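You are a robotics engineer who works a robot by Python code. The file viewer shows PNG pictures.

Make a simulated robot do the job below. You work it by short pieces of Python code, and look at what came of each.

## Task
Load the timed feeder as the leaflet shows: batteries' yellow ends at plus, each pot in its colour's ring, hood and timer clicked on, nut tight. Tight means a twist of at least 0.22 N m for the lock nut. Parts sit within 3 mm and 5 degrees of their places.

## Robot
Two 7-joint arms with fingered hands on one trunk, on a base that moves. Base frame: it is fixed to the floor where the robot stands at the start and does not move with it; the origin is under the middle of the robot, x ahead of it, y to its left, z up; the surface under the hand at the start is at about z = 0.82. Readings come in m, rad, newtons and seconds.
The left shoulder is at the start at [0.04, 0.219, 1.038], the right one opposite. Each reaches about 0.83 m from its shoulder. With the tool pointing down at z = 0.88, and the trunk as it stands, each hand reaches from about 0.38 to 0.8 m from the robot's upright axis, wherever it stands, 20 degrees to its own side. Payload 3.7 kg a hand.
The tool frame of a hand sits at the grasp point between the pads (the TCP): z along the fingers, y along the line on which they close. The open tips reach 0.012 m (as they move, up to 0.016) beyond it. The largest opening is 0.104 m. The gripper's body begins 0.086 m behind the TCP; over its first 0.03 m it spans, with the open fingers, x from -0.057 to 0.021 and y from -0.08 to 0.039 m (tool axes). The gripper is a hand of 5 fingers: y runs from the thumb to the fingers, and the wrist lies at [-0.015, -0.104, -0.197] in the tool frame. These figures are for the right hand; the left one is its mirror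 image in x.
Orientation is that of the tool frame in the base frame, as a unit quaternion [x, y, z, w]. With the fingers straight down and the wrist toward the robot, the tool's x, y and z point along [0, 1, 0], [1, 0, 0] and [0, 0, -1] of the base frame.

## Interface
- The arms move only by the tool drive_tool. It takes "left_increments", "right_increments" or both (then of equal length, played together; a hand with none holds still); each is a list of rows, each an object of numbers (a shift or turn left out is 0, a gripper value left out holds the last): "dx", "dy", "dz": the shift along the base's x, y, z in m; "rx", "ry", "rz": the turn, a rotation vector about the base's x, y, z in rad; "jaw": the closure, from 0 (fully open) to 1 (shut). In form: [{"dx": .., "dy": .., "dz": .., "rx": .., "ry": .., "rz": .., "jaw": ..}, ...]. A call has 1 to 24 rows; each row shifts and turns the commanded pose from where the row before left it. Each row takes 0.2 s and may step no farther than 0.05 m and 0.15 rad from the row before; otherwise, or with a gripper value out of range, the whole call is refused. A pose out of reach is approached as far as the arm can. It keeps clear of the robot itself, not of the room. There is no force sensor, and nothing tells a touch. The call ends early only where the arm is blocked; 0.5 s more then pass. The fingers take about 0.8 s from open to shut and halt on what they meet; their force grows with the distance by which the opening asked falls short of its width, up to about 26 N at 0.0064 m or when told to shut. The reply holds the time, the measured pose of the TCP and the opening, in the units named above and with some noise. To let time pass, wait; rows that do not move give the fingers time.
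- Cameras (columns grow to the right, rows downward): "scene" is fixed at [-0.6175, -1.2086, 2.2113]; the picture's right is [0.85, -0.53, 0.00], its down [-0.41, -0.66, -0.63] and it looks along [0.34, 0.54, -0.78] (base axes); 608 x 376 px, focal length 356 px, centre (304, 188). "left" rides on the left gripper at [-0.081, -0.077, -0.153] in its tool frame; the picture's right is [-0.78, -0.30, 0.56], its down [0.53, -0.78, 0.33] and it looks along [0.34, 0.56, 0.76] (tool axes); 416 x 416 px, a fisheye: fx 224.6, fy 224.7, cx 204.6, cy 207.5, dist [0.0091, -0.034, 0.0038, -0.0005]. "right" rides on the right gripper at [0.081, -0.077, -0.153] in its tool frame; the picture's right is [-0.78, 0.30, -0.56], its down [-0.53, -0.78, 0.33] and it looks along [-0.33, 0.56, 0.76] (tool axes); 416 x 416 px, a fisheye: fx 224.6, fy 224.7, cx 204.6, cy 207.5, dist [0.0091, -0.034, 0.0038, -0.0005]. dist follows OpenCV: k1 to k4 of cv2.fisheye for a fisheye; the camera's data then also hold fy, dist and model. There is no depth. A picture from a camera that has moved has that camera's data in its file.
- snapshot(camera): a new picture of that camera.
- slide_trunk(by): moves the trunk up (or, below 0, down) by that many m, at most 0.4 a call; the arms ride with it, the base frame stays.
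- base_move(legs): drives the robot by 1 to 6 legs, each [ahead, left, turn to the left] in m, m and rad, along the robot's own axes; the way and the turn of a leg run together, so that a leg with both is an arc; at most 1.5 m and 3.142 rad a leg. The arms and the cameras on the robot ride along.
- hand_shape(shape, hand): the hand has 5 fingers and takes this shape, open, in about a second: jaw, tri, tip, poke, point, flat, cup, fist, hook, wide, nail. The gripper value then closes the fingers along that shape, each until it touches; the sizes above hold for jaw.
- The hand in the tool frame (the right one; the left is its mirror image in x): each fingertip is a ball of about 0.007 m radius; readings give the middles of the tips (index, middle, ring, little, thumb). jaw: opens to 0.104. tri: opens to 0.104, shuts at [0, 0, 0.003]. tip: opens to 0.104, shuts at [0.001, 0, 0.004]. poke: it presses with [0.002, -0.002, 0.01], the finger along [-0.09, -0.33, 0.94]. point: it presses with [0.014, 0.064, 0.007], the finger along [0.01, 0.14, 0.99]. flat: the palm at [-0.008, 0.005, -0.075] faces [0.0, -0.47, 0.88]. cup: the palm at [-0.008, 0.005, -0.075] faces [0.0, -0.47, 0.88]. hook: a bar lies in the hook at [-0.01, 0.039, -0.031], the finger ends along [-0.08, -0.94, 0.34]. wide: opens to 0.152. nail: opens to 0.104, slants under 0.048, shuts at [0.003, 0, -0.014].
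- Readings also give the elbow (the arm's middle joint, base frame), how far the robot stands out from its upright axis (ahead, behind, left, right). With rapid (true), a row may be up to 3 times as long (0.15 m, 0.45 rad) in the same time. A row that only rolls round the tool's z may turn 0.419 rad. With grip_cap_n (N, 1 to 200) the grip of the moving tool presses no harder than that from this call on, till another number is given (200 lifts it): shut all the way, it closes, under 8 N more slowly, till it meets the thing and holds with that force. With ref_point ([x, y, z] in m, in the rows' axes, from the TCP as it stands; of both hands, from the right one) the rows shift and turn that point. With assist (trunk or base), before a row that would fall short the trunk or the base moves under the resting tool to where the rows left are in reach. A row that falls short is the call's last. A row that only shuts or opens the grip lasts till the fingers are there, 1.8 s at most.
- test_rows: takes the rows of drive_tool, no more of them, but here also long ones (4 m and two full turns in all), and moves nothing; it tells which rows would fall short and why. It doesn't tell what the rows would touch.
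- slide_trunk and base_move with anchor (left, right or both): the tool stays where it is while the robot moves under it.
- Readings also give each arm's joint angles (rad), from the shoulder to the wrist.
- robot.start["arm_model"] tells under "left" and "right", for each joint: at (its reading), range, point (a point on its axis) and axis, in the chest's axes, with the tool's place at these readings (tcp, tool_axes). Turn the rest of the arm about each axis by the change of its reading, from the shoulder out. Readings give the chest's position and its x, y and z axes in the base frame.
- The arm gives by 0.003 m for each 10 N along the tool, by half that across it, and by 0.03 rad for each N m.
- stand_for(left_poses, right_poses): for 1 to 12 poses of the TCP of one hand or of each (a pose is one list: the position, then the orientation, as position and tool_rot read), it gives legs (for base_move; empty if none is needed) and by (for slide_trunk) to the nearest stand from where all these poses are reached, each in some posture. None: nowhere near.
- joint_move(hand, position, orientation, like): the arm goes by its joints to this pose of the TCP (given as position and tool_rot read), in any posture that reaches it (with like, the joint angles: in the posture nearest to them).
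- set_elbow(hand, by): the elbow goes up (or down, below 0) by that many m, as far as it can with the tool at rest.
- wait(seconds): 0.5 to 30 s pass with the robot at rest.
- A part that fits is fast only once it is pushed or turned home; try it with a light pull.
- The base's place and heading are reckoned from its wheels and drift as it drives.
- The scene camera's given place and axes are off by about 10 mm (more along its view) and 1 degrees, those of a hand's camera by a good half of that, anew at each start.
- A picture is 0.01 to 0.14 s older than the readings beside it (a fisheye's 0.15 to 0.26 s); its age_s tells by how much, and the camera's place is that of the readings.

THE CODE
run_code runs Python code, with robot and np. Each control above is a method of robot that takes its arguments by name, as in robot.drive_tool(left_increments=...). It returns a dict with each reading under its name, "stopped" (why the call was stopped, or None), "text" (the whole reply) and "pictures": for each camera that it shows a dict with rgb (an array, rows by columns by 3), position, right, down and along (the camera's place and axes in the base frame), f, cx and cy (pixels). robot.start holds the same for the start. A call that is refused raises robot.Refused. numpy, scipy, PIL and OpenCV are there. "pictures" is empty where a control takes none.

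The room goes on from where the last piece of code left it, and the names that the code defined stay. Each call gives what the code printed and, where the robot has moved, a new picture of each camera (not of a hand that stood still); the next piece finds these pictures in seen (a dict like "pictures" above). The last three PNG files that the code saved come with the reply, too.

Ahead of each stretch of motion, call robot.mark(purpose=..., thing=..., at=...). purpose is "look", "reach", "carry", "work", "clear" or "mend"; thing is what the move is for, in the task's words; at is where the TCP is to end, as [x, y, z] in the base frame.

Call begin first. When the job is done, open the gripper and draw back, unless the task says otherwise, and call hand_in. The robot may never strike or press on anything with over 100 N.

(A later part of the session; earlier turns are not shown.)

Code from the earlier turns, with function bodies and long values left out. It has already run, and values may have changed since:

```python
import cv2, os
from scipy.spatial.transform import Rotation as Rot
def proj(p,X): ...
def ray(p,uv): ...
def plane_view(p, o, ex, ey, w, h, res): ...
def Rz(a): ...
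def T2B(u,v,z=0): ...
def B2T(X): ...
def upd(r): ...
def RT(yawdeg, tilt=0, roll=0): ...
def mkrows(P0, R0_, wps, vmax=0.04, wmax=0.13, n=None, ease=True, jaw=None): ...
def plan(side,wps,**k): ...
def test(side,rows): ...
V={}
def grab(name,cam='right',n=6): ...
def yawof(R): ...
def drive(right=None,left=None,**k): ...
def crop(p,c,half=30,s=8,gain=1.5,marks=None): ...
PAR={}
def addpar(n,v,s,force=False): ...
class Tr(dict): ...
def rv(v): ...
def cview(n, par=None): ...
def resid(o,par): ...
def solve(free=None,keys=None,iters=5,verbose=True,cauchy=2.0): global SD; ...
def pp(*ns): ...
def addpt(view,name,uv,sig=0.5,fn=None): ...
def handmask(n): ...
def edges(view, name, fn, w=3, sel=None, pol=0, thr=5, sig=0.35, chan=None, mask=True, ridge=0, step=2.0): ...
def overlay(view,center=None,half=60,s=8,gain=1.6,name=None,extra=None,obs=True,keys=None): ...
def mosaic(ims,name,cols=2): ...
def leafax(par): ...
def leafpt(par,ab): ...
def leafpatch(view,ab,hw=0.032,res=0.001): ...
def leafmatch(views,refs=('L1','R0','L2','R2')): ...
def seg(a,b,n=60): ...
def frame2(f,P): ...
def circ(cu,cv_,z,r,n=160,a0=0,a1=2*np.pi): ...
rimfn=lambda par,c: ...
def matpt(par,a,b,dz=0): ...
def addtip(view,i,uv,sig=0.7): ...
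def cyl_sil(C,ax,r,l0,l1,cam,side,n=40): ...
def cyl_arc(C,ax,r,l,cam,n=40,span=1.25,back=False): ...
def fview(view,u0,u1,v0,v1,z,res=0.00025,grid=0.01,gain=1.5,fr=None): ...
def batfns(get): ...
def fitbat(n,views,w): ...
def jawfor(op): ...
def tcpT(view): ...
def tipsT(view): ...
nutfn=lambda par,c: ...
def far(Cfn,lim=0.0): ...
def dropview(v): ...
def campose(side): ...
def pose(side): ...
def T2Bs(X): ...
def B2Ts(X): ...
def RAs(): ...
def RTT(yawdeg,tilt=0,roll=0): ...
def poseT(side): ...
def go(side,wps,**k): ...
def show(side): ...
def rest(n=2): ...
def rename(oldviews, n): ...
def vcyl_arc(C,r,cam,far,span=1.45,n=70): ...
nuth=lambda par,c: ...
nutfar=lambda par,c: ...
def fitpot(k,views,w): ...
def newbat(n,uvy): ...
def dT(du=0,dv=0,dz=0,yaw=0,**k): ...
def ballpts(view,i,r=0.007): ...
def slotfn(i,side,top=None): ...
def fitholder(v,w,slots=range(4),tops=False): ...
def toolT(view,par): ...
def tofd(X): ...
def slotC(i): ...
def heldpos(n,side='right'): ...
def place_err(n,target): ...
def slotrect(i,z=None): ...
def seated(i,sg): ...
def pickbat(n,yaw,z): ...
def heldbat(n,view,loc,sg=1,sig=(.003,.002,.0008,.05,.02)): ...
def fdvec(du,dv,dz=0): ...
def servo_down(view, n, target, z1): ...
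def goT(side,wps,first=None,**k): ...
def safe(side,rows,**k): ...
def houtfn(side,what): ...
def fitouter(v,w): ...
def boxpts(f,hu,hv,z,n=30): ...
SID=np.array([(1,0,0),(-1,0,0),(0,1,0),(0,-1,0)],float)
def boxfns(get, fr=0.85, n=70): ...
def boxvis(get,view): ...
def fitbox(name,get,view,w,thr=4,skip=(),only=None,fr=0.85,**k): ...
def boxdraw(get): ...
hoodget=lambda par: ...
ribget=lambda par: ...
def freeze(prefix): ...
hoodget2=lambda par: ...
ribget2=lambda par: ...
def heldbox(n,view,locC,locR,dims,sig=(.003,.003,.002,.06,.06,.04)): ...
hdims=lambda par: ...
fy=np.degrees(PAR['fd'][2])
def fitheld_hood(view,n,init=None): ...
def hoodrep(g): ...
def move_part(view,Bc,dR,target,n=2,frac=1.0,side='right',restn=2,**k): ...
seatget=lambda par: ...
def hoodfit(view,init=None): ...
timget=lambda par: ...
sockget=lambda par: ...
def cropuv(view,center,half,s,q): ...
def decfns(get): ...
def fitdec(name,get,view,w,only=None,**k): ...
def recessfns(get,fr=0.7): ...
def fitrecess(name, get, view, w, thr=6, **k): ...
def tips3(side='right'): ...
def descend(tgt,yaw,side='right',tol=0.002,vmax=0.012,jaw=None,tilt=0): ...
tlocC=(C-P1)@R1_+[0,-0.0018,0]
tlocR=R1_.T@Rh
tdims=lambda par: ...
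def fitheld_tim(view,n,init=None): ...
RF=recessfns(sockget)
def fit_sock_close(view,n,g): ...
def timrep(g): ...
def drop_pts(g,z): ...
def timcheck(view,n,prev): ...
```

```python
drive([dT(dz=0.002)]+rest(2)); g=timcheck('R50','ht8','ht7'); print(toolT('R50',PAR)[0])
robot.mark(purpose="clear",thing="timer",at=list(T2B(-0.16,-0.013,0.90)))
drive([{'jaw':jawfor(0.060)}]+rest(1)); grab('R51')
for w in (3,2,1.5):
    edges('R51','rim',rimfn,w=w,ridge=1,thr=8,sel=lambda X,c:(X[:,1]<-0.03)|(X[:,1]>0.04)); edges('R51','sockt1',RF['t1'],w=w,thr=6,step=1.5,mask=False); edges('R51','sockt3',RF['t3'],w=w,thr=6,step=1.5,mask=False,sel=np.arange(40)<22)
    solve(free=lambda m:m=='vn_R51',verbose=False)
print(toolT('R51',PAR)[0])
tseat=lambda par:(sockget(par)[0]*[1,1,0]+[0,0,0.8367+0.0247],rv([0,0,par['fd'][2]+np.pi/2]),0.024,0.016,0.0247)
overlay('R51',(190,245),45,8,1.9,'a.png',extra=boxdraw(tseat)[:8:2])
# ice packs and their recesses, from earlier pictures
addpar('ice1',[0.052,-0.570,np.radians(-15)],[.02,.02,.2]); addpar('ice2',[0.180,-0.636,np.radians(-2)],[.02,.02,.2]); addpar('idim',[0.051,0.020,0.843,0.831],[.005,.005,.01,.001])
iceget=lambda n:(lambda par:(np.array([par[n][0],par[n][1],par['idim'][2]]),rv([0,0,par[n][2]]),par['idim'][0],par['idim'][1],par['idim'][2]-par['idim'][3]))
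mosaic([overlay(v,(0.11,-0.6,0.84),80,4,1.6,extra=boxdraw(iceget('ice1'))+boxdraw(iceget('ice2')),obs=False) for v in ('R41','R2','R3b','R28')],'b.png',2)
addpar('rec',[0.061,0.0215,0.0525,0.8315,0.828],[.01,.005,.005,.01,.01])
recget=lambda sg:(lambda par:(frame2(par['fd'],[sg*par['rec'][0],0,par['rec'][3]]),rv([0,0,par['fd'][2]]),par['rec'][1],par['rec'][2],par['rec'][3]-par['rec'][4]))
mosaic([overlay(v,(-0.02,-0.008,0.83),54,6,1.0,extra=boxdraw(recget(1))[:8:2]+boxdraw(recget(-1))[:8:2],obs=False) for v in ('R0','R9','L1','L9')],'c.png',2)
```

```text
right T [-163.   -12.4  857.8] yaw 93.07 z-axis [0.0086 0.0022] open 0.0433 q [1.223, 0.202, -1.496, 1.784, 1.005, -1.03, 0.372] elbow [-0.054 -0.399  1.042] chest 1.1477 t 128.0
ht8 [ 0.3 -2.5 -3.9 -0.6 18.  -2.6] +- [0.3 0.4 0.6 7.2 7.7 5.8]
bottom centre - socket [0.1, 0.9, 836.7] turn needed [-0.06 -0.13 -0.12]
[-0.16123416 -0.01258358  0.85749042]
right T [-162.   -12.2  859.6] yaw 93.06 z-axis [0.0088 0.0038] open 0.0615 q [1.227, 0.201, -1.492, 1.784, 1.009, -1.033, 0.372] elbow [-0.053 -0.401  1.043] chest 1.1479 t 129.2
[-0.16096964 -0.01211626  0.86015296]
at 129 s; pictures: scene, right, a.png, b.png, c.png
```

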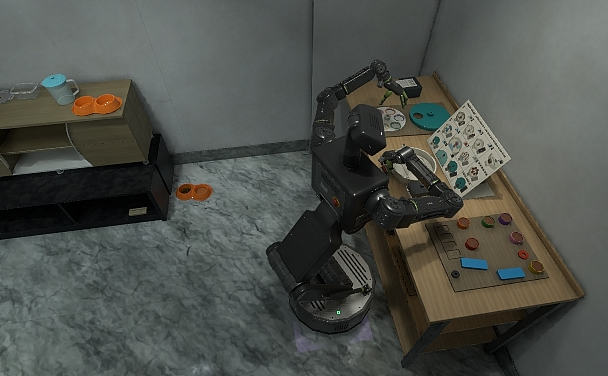

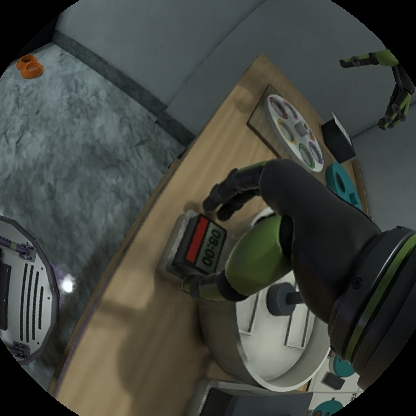

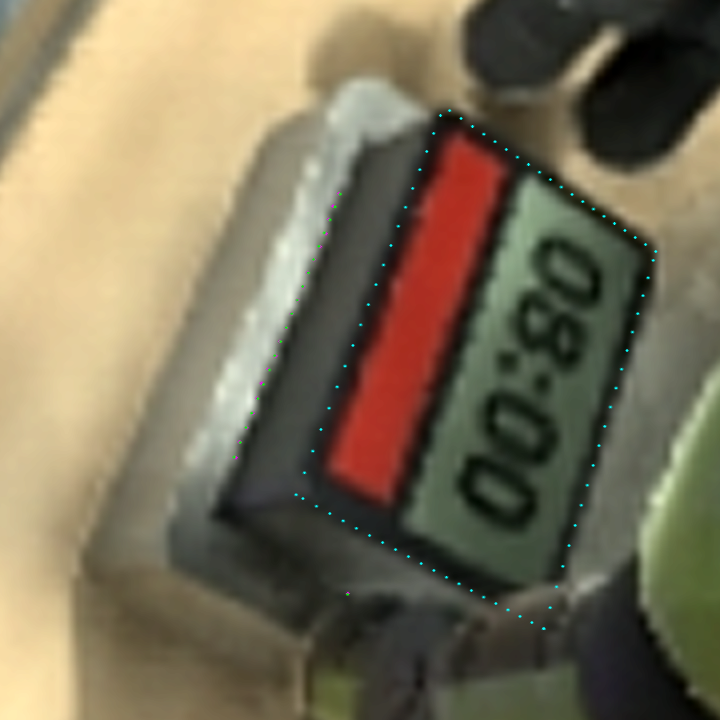

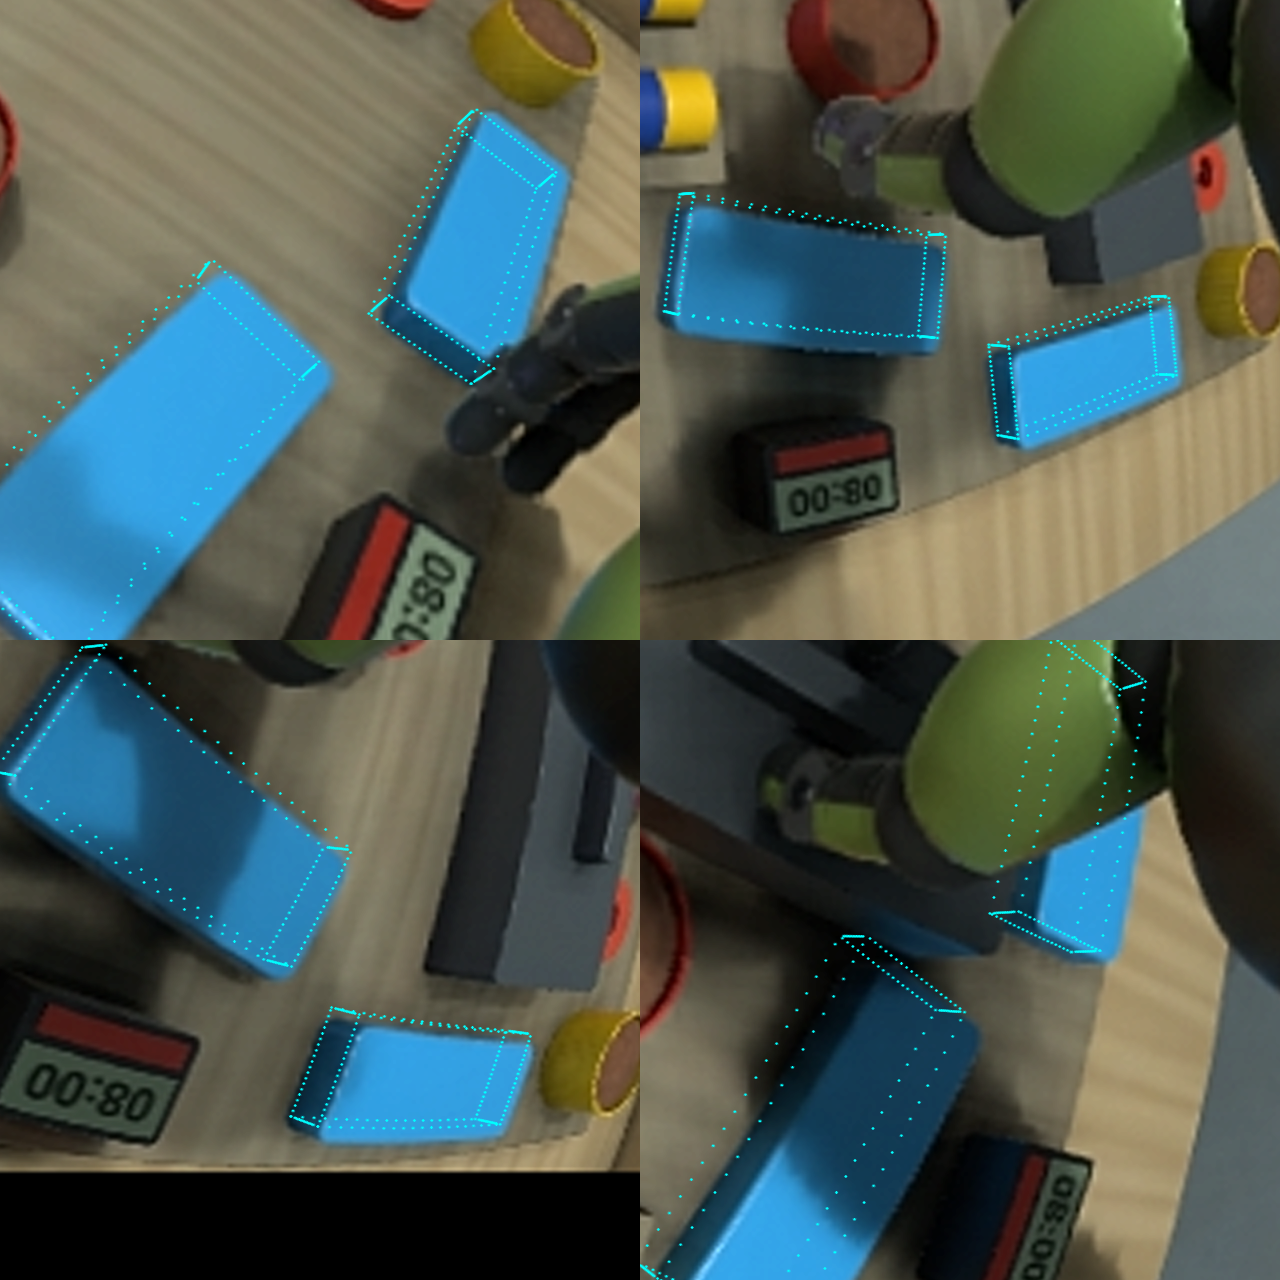

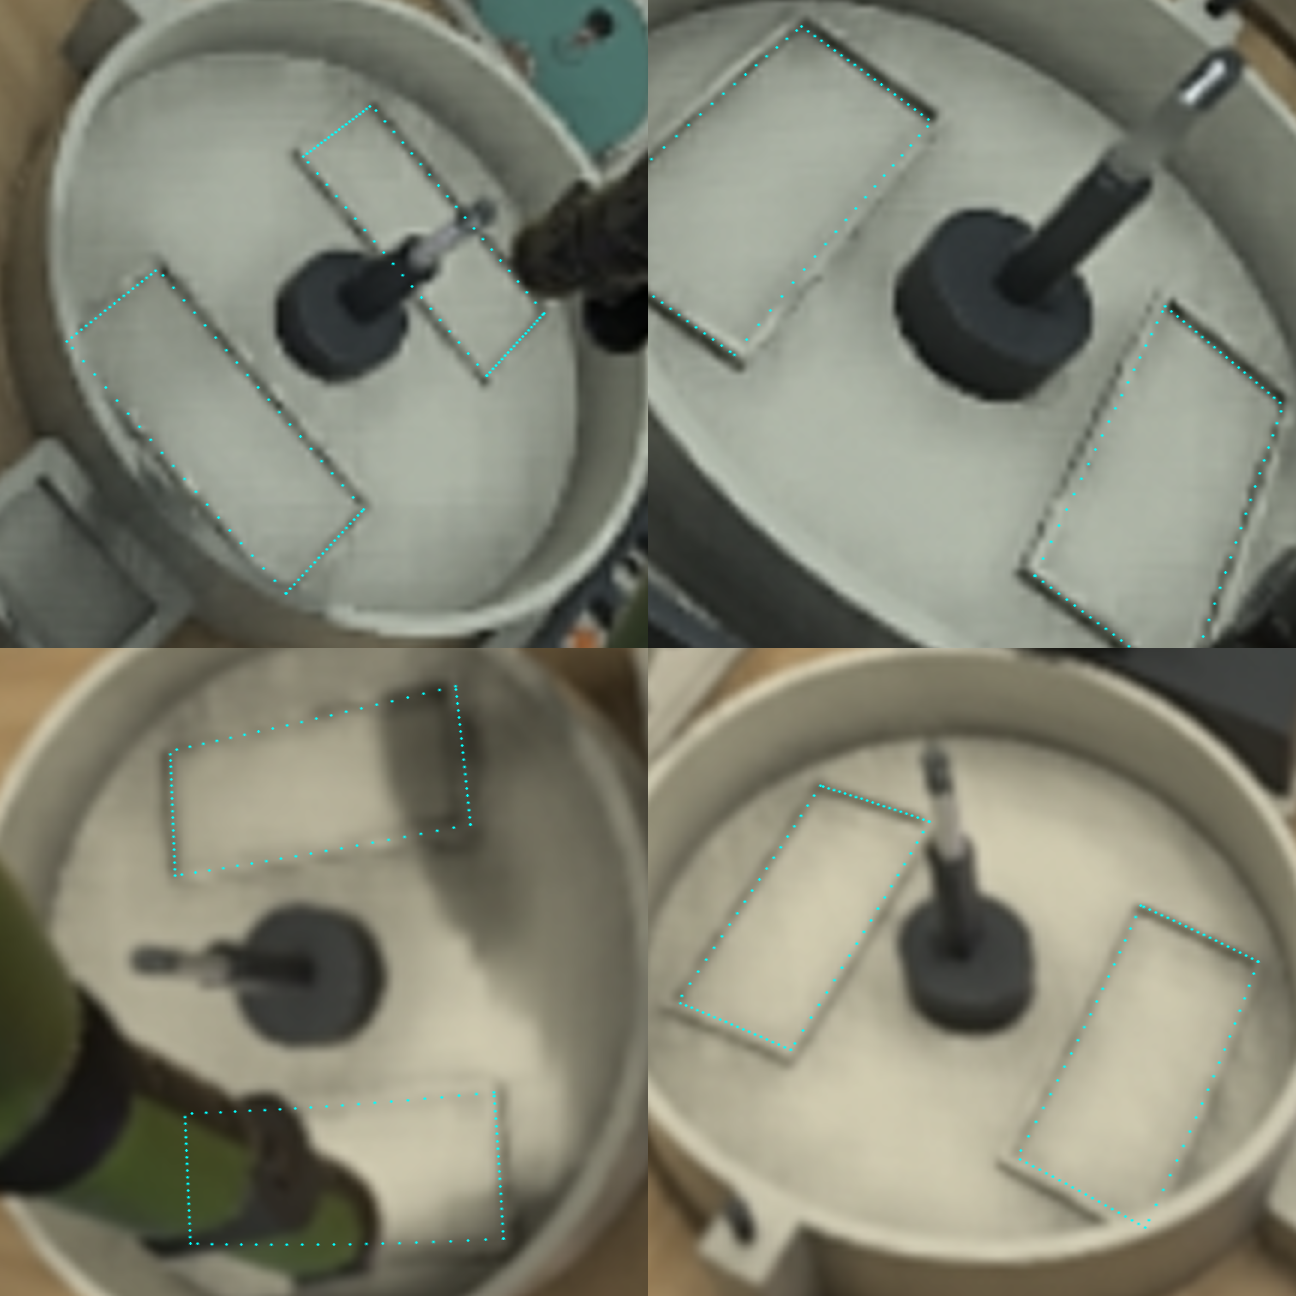

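```python
PAR['ice1'][:2]=[0.0505,-0.5755]; PAR['ice2'][:2]=[0.180,-0.640]; PAR['idim'][:3]=[0.05,0.02,0.845]
for w in (3,2,1.5):
    for v in ('R41','R42','R2','R3b','R1','R13','R5'):
        fitbox('ice1',iceget('ice1'),v,w,thr=6)
        if v not in('R13','R1'): fitbox('ice2',iceget('ice2'),v,w,thr=6)
    solve(free=lambda n:n in('ice1','ice2','idim','vn_R42','vn_R41'),verbose=False)
pp('ice1','ice2','idim')
addpar('fen',[0.061,0.021,0.051,0.003,0.832],[.01,.003,.003,.002,.005])
def fencefn(sg,s):
    def f(par,c):
        p=par['fen']; nn=SID[s]; cen=np.array([sg*p[0],0,p[4]]); mid=cen+nn*[p[1],p[2],0]
        outer=(tofd(c['position'])-mid)@nn>0
        if outer: mid=mid+nn*p[3]
        t=np.array([abs(nn[1])*p[1],abs(nn[0])*p[2],0])*0.85
        return frame2(par['fd'],seg(mid-t,mid+t,60))
    return f
def inbowl(X,c):
    # floor points not hidden by the near wall or the hub
    cam=tofd(c['position']); P=tofd(X); t=(PAR['rim'][1]-P[:,2])/(cam[2]-P[:,2]); Q=P+(cam-P)*t[:,None]
    ok=np.hypot(Q[:,0],Q[:,1])<0.106
    for z,r in ((0.845,0.025),(0.855,0.012),(0.865,0.011),(0.875,0.011),(0.885,0.011),(0.895,0.009),(0.905,0.008),(0.915,0.008),(0.925,0.008)):
        t=(z-P[:,2])/(cam[2]-P[:,2]); Q=P+(cam-P)*t[:,None]; ok&=np.hypot(Q[:,0],Q[:,1])>r
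    return ok
def fitfence(v,w,sgs=(1,-1),**k):
    cam=tofd(cview(v)['position'])
    for sg in sgs:
        for s in range(4):
            p=PAR['fen']; mid=np.array([sg*p[0],0,p[4]])+SID[s]*[p[1],p[2],0]; d=cam-mid
            if abs(d@SID[s])>0.3*d[2]: edges(v,'fen%d%d'%(sg,s),fencefn(sg,s),w=w,ridge=-1,thr=8,step=2,sel=inbowl,**k)
FV=['R0','R9','R10','R11','R15','R33','R35','R43','R44','R51','L9','L2']
for w in (3,2,1.5):
    for v in FV: fitfence(v,w)
    solve(free=lambda n:n in('fen',),verbose=False)
pp('fen')
mosaic([overlay(v,(0.11,-0.6,0.84),80,4,1.6) for v in ('R41','R3b')]+[overlay(v,(-0.02,-0.008,0.83),64,5,1.0) for v in ('R9','R51')],'a.png',2)
```

```text
ice1 [  49.3 -574.8 -271.1] +- [0.1 0.  0.9]
ice2 [ 176.3 -639.7  -40.5] +- [0.1 0.1 1.6]
idim [ 50.4  20.7 847.1 831.8] +- [0.  0.  0.1 0.2]
fen [ 60.6  21.3  51.8   4.  833.3] +- [0.1 0.1 0.1 0.2 0.1]
at 129 s; pictures: a.png
```

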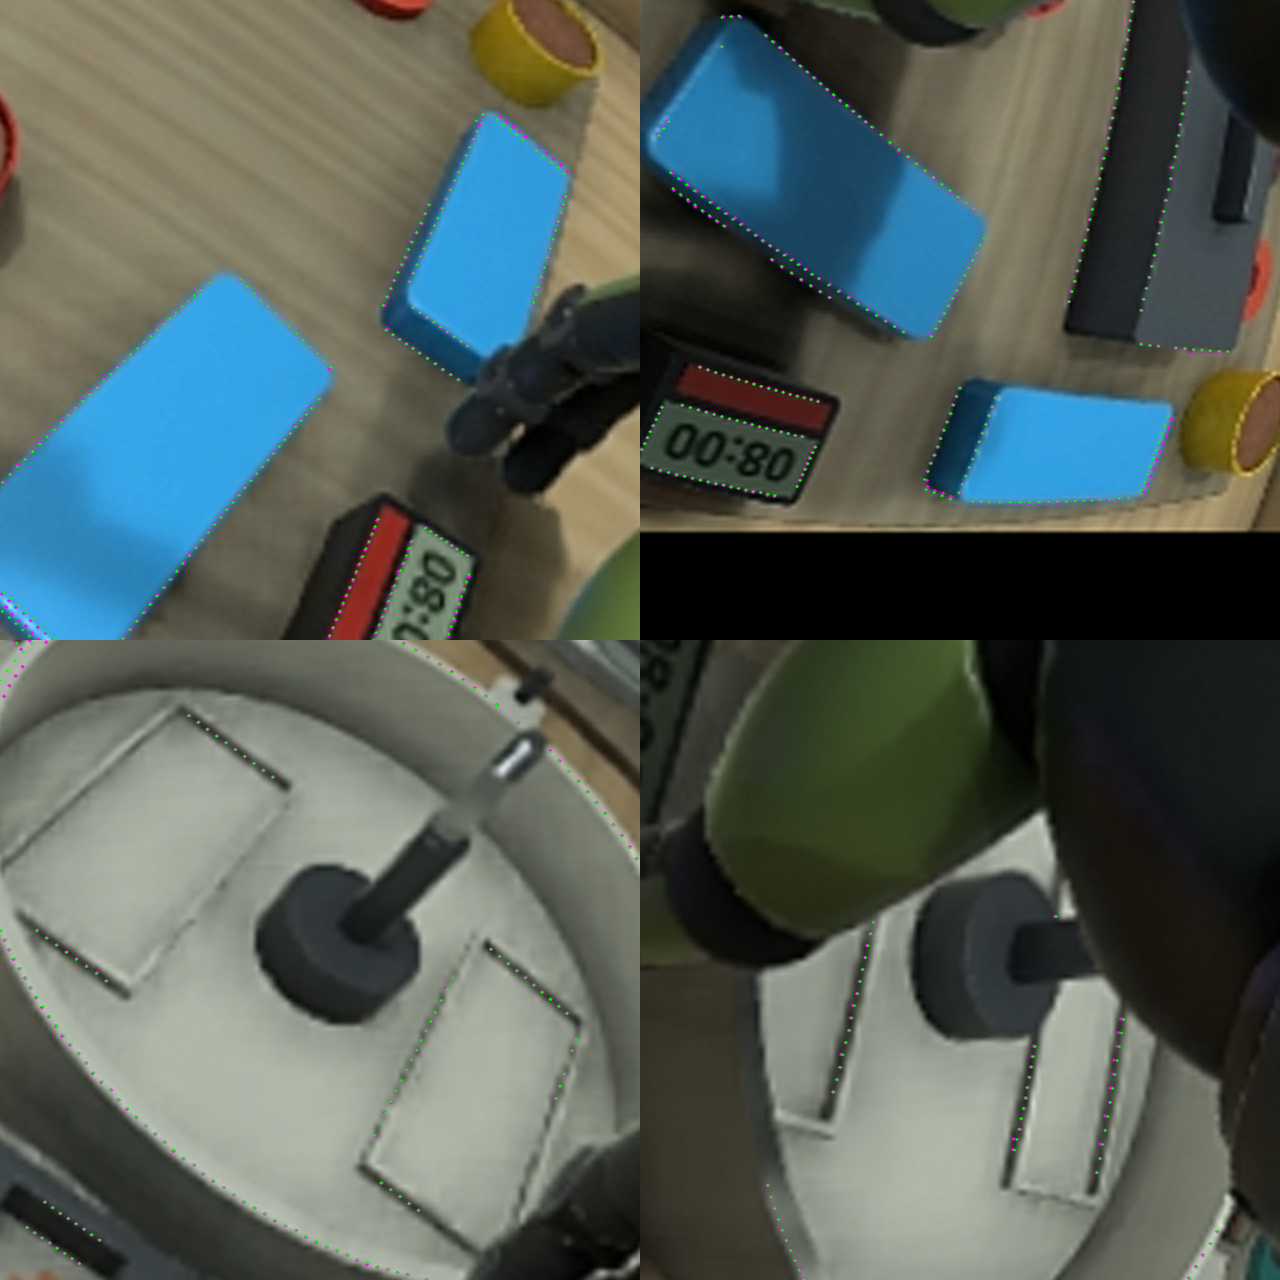

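```python
c=cview('R42'); P,R=toolT('R42',PAR); cam=(c['position']-P)@R
prev=V['R42']['tips'][4]; print('cam',cam)
for name,uv,L in (('IP',(197.0,281.0),0.021),('MCP',(228,282),0.039),('CMC',(290,235),0.065)):
    d=ray(c,np.array(uv,float))@R; b=(prev-cam)@d; perp2=np.sum((prev-cam)**2)-b*b
    s=np.sqrt(max(L*L-perp2,0)); prev=cam+d*(b-s); print(name,(prev*1000).round(1),'dist',b-s,'perp',np.sqrt(perp2))
for v in ('R9','R33','R51'):
    pass
def side_view(view,cu,cv_,z0,z1,hw=0.03,res=0.0002,gain=1.4):
    c=cview(view); d=c['position']-np.array([cu,cv_,0]); d[2]=0; d/=np.linalg.norm(d); e=np.array([-d[1],d[0],0])
    im=plane_view(c,np.array([cu,cv_,z1])-e*hw,e,[0,0,-1],2*hw,z1-z0,res); im=np.clip(im*gain,0,255).astype(np.uint8).copy()
    for z in np.arange(np.ceil(z0/0.005)*0.005,z1,0.005):
        r=int(round((z1-z)/res)); cv2.putText(im,'%d'%round(z*1000),(2,r+4),cv2.FONT_HERSHEY_SIMPLEX,0.35,(255,255,0),1)
        for x in np.arange(-0.02,0.0201,0.005): cv2.drawMarker(im,(int(round((hw+x)/res)),r),(0,255,255),cv2.MARKER_CROSS,3,1)
    return im
mosaic([side_view(v,*PAR['fd'][:2],0.81,0.94) for v in ('R9','R11','R35','R0','L9')],'a.png',5)
```

```text
cam [ 0.08285688 -0.08632054 -0.15486726]
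IP [  5.3 -40.7 -14.7] dist 0.16647599329889357 perp 0.0019945619219989973
MCP [  7.1 -45.4 -53.5] dist 0.13294261838897348 perp 0.022138811732758067
CMC [  31.6  -44.7 -113.8] dist 0.07778684720663817 perp 0.04424300880694839
at 129 s; pictures: a.png
```

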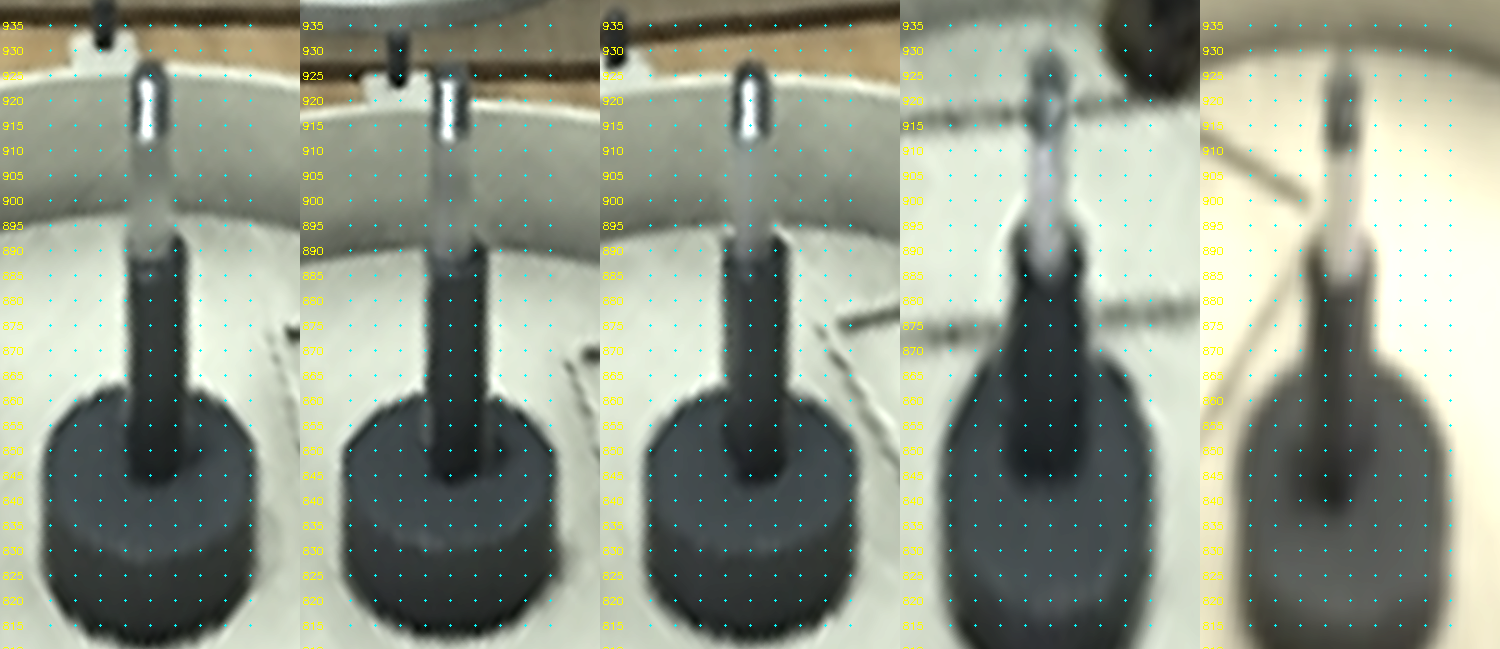

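```python
u,v,yw=PAR['ice1']; psi=np.degrees(yw)+90; Rg=RTT(psi); G=np.array([u,v,0])+Rg@np.array([0.012,0.0015,0]); P,R=poseT('right')
robot.mark(purpose="reach",thing="ice pack",at=list(T2B(G[0],G[1],0.845)))
rows=goT('right',[(P[0],P[1]-0.006,0.895,93),(-0.07,-0.22,0.918,90),(G[0]-0.01,G[1]+0.03,0.90,psi+2),(G[0],G[1],0.87,psi)],first=(0,0,0.008),vmax=0.046,jaw={5:jawfor(0.055)})
safe('right',rows+rest(2)); grab('R52')
for w in (3,2,1.5):
    fitbox('ice1',iceget('ice1'),'R52',w,thr=6); fitbox('ice2',iceget('ice2'),'R52',w,thr=6); edges('R52','nuth',nuth,w=w,thr=5,step=1.5); fitpot('orange',['R52'],w)
    solve(free=lambda n:n in('ice1','ice2','idim','vn_R52'),verbose=False)
pp('ice1','idim','vn_R52')
overlay('R52',(200,250),110,4,1.7,'a.png',extra=[tipsT('R52')])
```

```text
right T [  38.6 -572.6  870. ] yaw 74.28 z-axis [-0.0053  0.0027] open 0.0555 q [1.012, 1.688, -1.333, 1.702, 2.229, -0.915, -1.201] elbow [-0.238 -0.772  1.161] chest 1.1469 t 134.1
ice1 [  49.3 -574.8 -271.7] +- [0.1 0.  0.9]
idim [ 50.5  20.6 847.2 832. ] +- [0.  0.  0.1 0.1]
vn_R52 [ 1.2  0.9 -0.6  0.5 -1.7  1.3] +- [0.3 0.2 0.2 0.6 1.1 0.5]
at 134 s; pictures: scene, right, a.png
```

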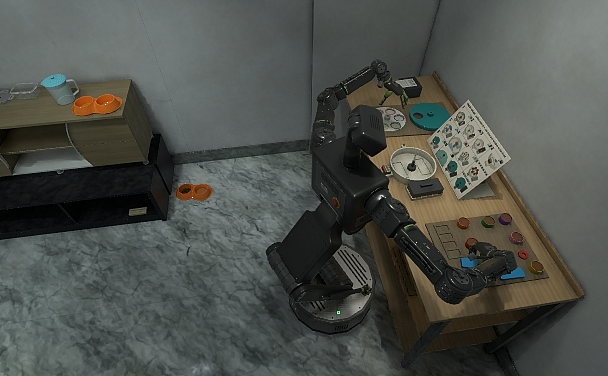

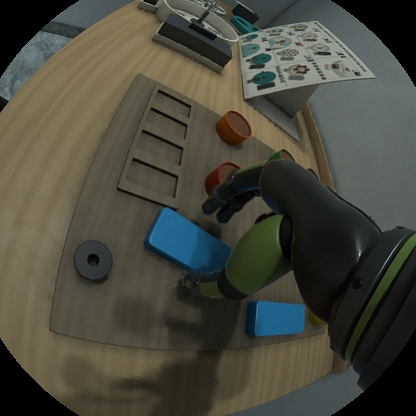

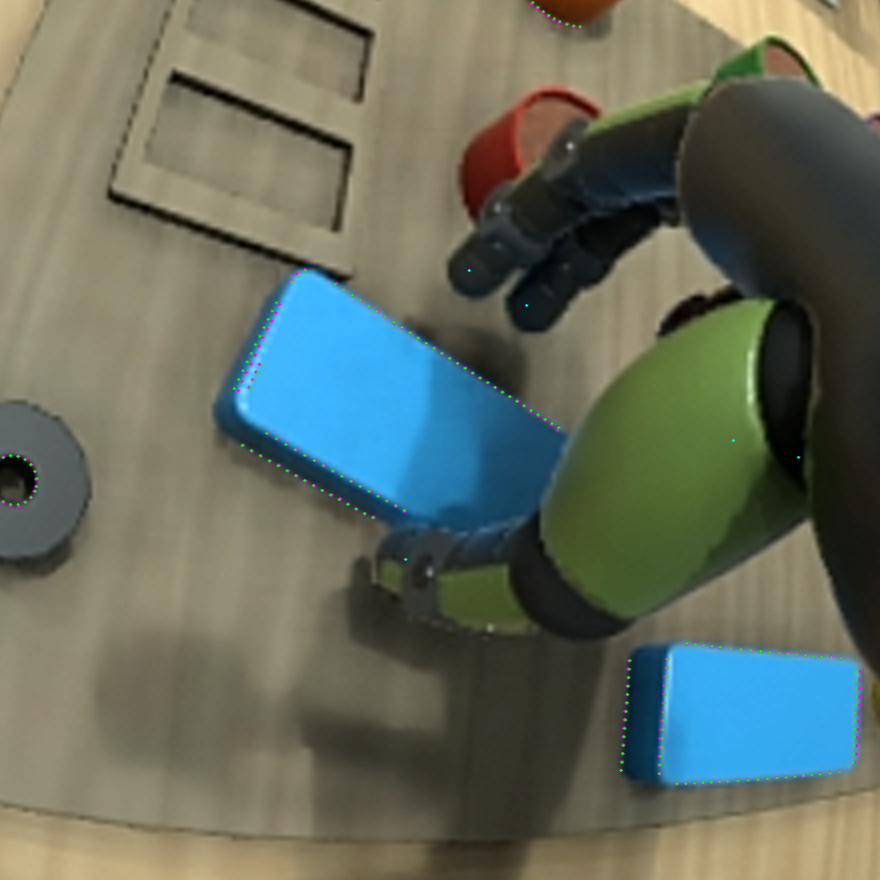

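```python
def rel(view,wps,**k):
    P,R=toolT(view,PAR); R=Rot.from_matrix(R).as_matrix()
    W_=[(T2Bs(w[:3]),RAs()@(RTT(*w[3:]) if np.isscalar(w[3]) else w[3])) for w in wps]
    return mkrows(T2Bs(P),RAs()@R,W_,**k)
drive(rel('R52',[(G[0],G[1],0.858,psi),(G[0],G[1],0.8452,psi)],vmax=0.012)+rest(1))
e=np.array([G[0],G[1],0.845])-poseT('right')[0]; print(e*1000)
pre=[dT(*(e*0.8))] if np.abs(e).max()>0.0025 else []
drive(pre+[{'jaw':jawfor(0.033)}]+rest(2),grip_cap_n=12); print(tips3()); grab('R53')
for w in (2,1.5):
    fitbox('ice2',iceget('ice2'),'R53',w,thr=6); edges('R53','nuth',nuth,w=w,thr=5,step=1.5); fitpot('orange',['R53'],w); solve(free=lambda n:n=='vn_R53',verbose=False)
P1,R1_=toolT('R53',PAR); print(P1); C,Rh=iceget('ice1')(PAR)[:2]; ilocC=(C-P1)@R1_; ilocR=R1_.T@Rh; print(ilocC)
robot.mark(purpose="carry",thing="ice pack",at=list(T2B(0.04,0.007,0.848)))
drive([dT(dz=0.005),dT(dz=0.010),dT(dz=0.012)]+rest(2)); print(tips3()); grab('R54')
idims=lambda par:(par['idim'][0],par['idim'][1],par['idim'][2]-par['idim'][3])
def fitheld_ice(view,n,init=None,sig=(.003,.003,.001,.03,.06,.04)):
    g=heldbox(n,view,ilocC,ilocR,idims,sig=sig)
    if init is not None: addpar(n,init.copy(),sig,force=True)
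    for w in (4,3,2,1.5):
        fitbox(n,g,view,w,thr=6); solve(free=lambda m:m==n,verbose=False)
    pp(n); return g
g=fitheld_ice('R54','hi1')
overlay('R54',(200,250),75,6,1.9,'a.png',extra=[tipsT('R54')]+boxdraw(g))
```

```text
right T [  38.1 -568.3  845.2] yaw 74.55 z-axis [ 0.0053 -0.0002] open 0.0555 q [0.981, 1.658, -1.372, 1.695, 2.238, -0.841, -1.246] elbow [-0.234 -0.765  1.155] chest 1.1469 t 135.4
[ 0.03365556 -1.80776488 -0.21569704]
right T [  38.1 -568.4  845.2] yaw 74.54 z-axis [ 0.0057 -0.0004] open 0.037 q [0.981, 1.658, -1.372, 1.695, 2.238, -0.841, -1.246] elbow [-0.234 -0.765  1.155] chest 1.1469 t 137.1
[[9.6, 25.2, 4.0], [-9.1, 25.0, 3.7], [-0.4, -26.7, 2.9]]
[ 0.03870183 -0.56701643  0.84514686]
[-0.0122347  -0.00464555 -0.00204678]
right T [  37.5 -567.8  872.6] yaw 74.54 z-axis [ 0.0055 -0.0007] open 0.0365 q [1.005, 1.693, -1.319, 1.726, 2.215, -0.901, -1.187] elbow [-0.24  -0.771  1.161] chest 1.1469 t 138.2
[[9.6, 25.2, 4.0], [-7.3, 24.9, 4.2], [-0.4, -26.7, 2.9]]
hi1 [ -12.4   -4.2   -2.9  -42.6 -136.3  -18.8] +- [ 0.3  0.5  0.9 16.4 10.3  6.2]
at 138 s; pictures: scene, right, a.png
```

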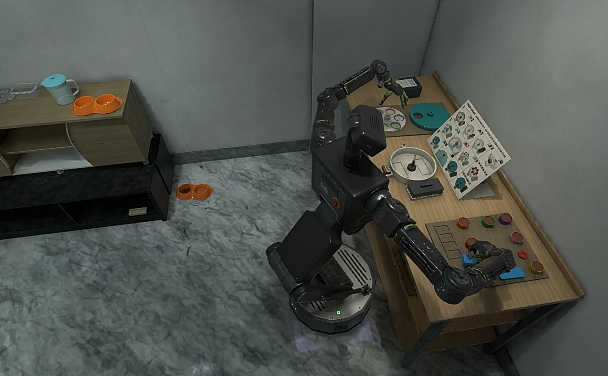

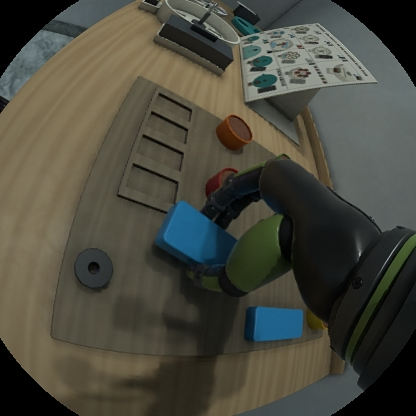

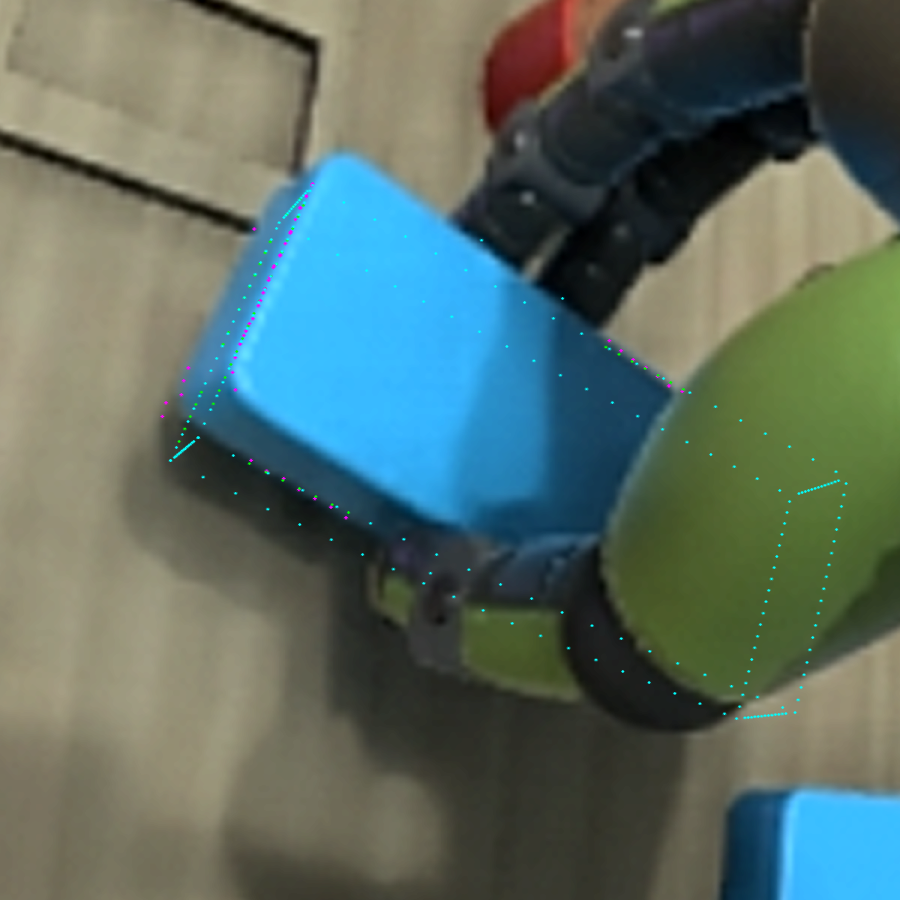

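```python
ilocC[1]=-0.0008
def fitheld_ice(view,n,init=None,sig=(.003,.002,.001,.03,.06,.04),ws=(3,2,1.5)):
    g=heldbox(n,view,ilocC,ilocR,idims,sig=sig)
    if init is not None: addpar(n,init.copy(),sig,force=True)
    freeze([n+'t',n+'b',n+'v']); c=cview(view); F=boxfns(g,0.8); C,R=g(PAR)[:2]; d=(c['position']-C)@R
    sx=0 if d[0]>0 else 1; sy=2 if d[1]>0 else 3
    for w in ws:
        # far long top edge and both bottom edges by colour, near top edges by brightness
        edges(view,n+'tf',F['t%d'%(5-sy)],w=w,thr=5,chan=[-0.8,0,0.8],mask=False,sel=lambda X,c:(proj(c,X)[:,0]<203))
        edges(view,n+'tf2',F['t%d'%(5-sy)],w=w,thr=5,chan=[-0.8,0,0.8],mask=False,sel=lambda X,c:(proj(c,X)[:,0]>212)&(proj(c,X)[:,0]<234))
        edges(view,n+'bl',F['b%d'%sy],w=min(w,2),thr=4,chan=[-0.8,0,0.8])
        edges(view,n+'be',F['b%d'%sx],w=min(w,2),thr=4,chan=[-0.8,0,0.8])
        edges(view,n+'tl',F['t%d'%sy],w=min(w,2),thr=5); edges(view,n+'te',F['t%d'%sx],w=min(w,2),thr=5)
        solve(free=lambda m:m==n,verbose=False)
    pp(n); return g
g=fitheld_ice('R54','hi1'); g0=fitheld_ice('R53','hi0')
mosaic([overlay(v,(200,250),55,6,1.9,extra=[tipsT(v)]+boxdraw(gg)[:8]) for v,gg in (('R53',g0),('R54',g))],'a.png')
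```

```text
hi1 [-10.4  -1.1  -1.7   6.1  50.6  -5.9] +- [0.1 0.3 0.5 6.9 6.1 4.5]
hi0 [-10.5  -0.6  -1.4  -3.8  14.  -12.1] +- [0.1 0.3 0.5 7.  6.2 4.5]
at 138 s; pictures: a.png
```

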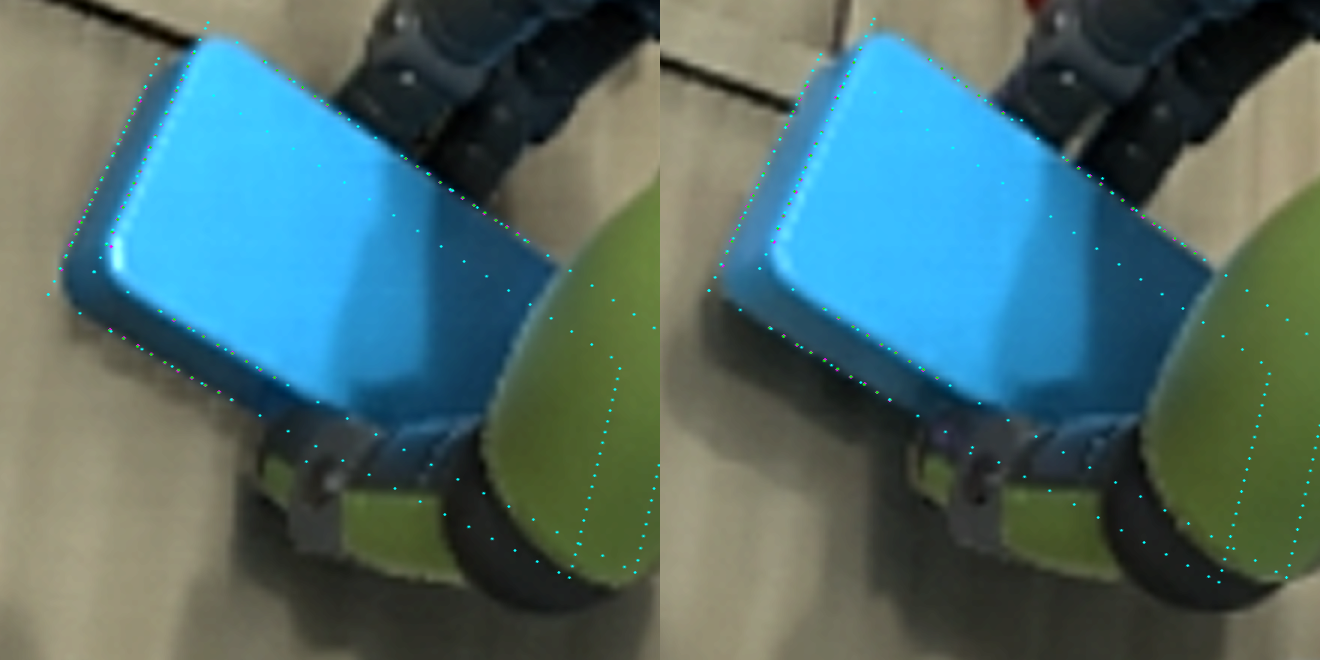

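```python
def fenceC(sg): return frame2(PAR['fd'],[sg*PAR['fen'][0],0,0])
FCf=fenceC(1); Rp=RTT(fy,0,0); tp=FCf-Rp@np.array([-0.0105,-0.001,0]); P,R=poseT('right'); print(tp)
rows=goT('right',[(P[0]+0.002,P[1]+0.03,0.905,70),(0.045,-0.33,0.925,35),(tp[0]+0.004,-0.10,0.925,fy+3),(tp[0]+0.001,tp[1]-0.004,0.905,fy),(tp[0],tp[1],0.872,fy)],vmax=0.042,jaw=jawfor(0.031))
print(len(rows)); safe('right',rows+rest(2),grip_cap_n=15); print(tips3())
grab('R55'); grab('L13','left')
g=fitheld_ice('R55','hi2',PAR['hi1'],ws=(4,3,2,1.5))
def fencedraw(sg): p=PAR['fen']; return boxpts(np.r_[fenceC(sg)[:2],PAR['fd'][2]],p[1],p[2],p[4]+0.0017,30)
overlay('R55',(170,250),110,5,1.4,'a.png',extra=[fencedraw(1),fencedraw(-1),rimfn(PAR,None)])
overlay('L13',(0.02,0,0.88),60,8,1.4,'b.png',extra=boxdraw(g)[:8]+[rimfn(PAR,None)])
```

```text
[0.04049553 0.00576813 0.        ]
17
right T [ 40.3   7.1 871.4] yaw 3.61 z-axis [-0.0043 -0.0011] open 0.0362 q [1.361, -0.087, -1.522, 1.107, 0.71, -1.508, 1.548] elbow [-0.08  -0.309  1.084] chest 1.1499 t 143.0
[[7.7, 25.3, 3.8], [-8.7, 24.8, 3.1], [-0.4, -26.7, 2.9]]
hi2 [-10.8  -0.5  -0.5  19.9  48.9  -5. ] +- [0.2 0.3 0.6 9.2 6.2 4.5]
at 143 s; pictures: scene, right, a.png, b.png
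```

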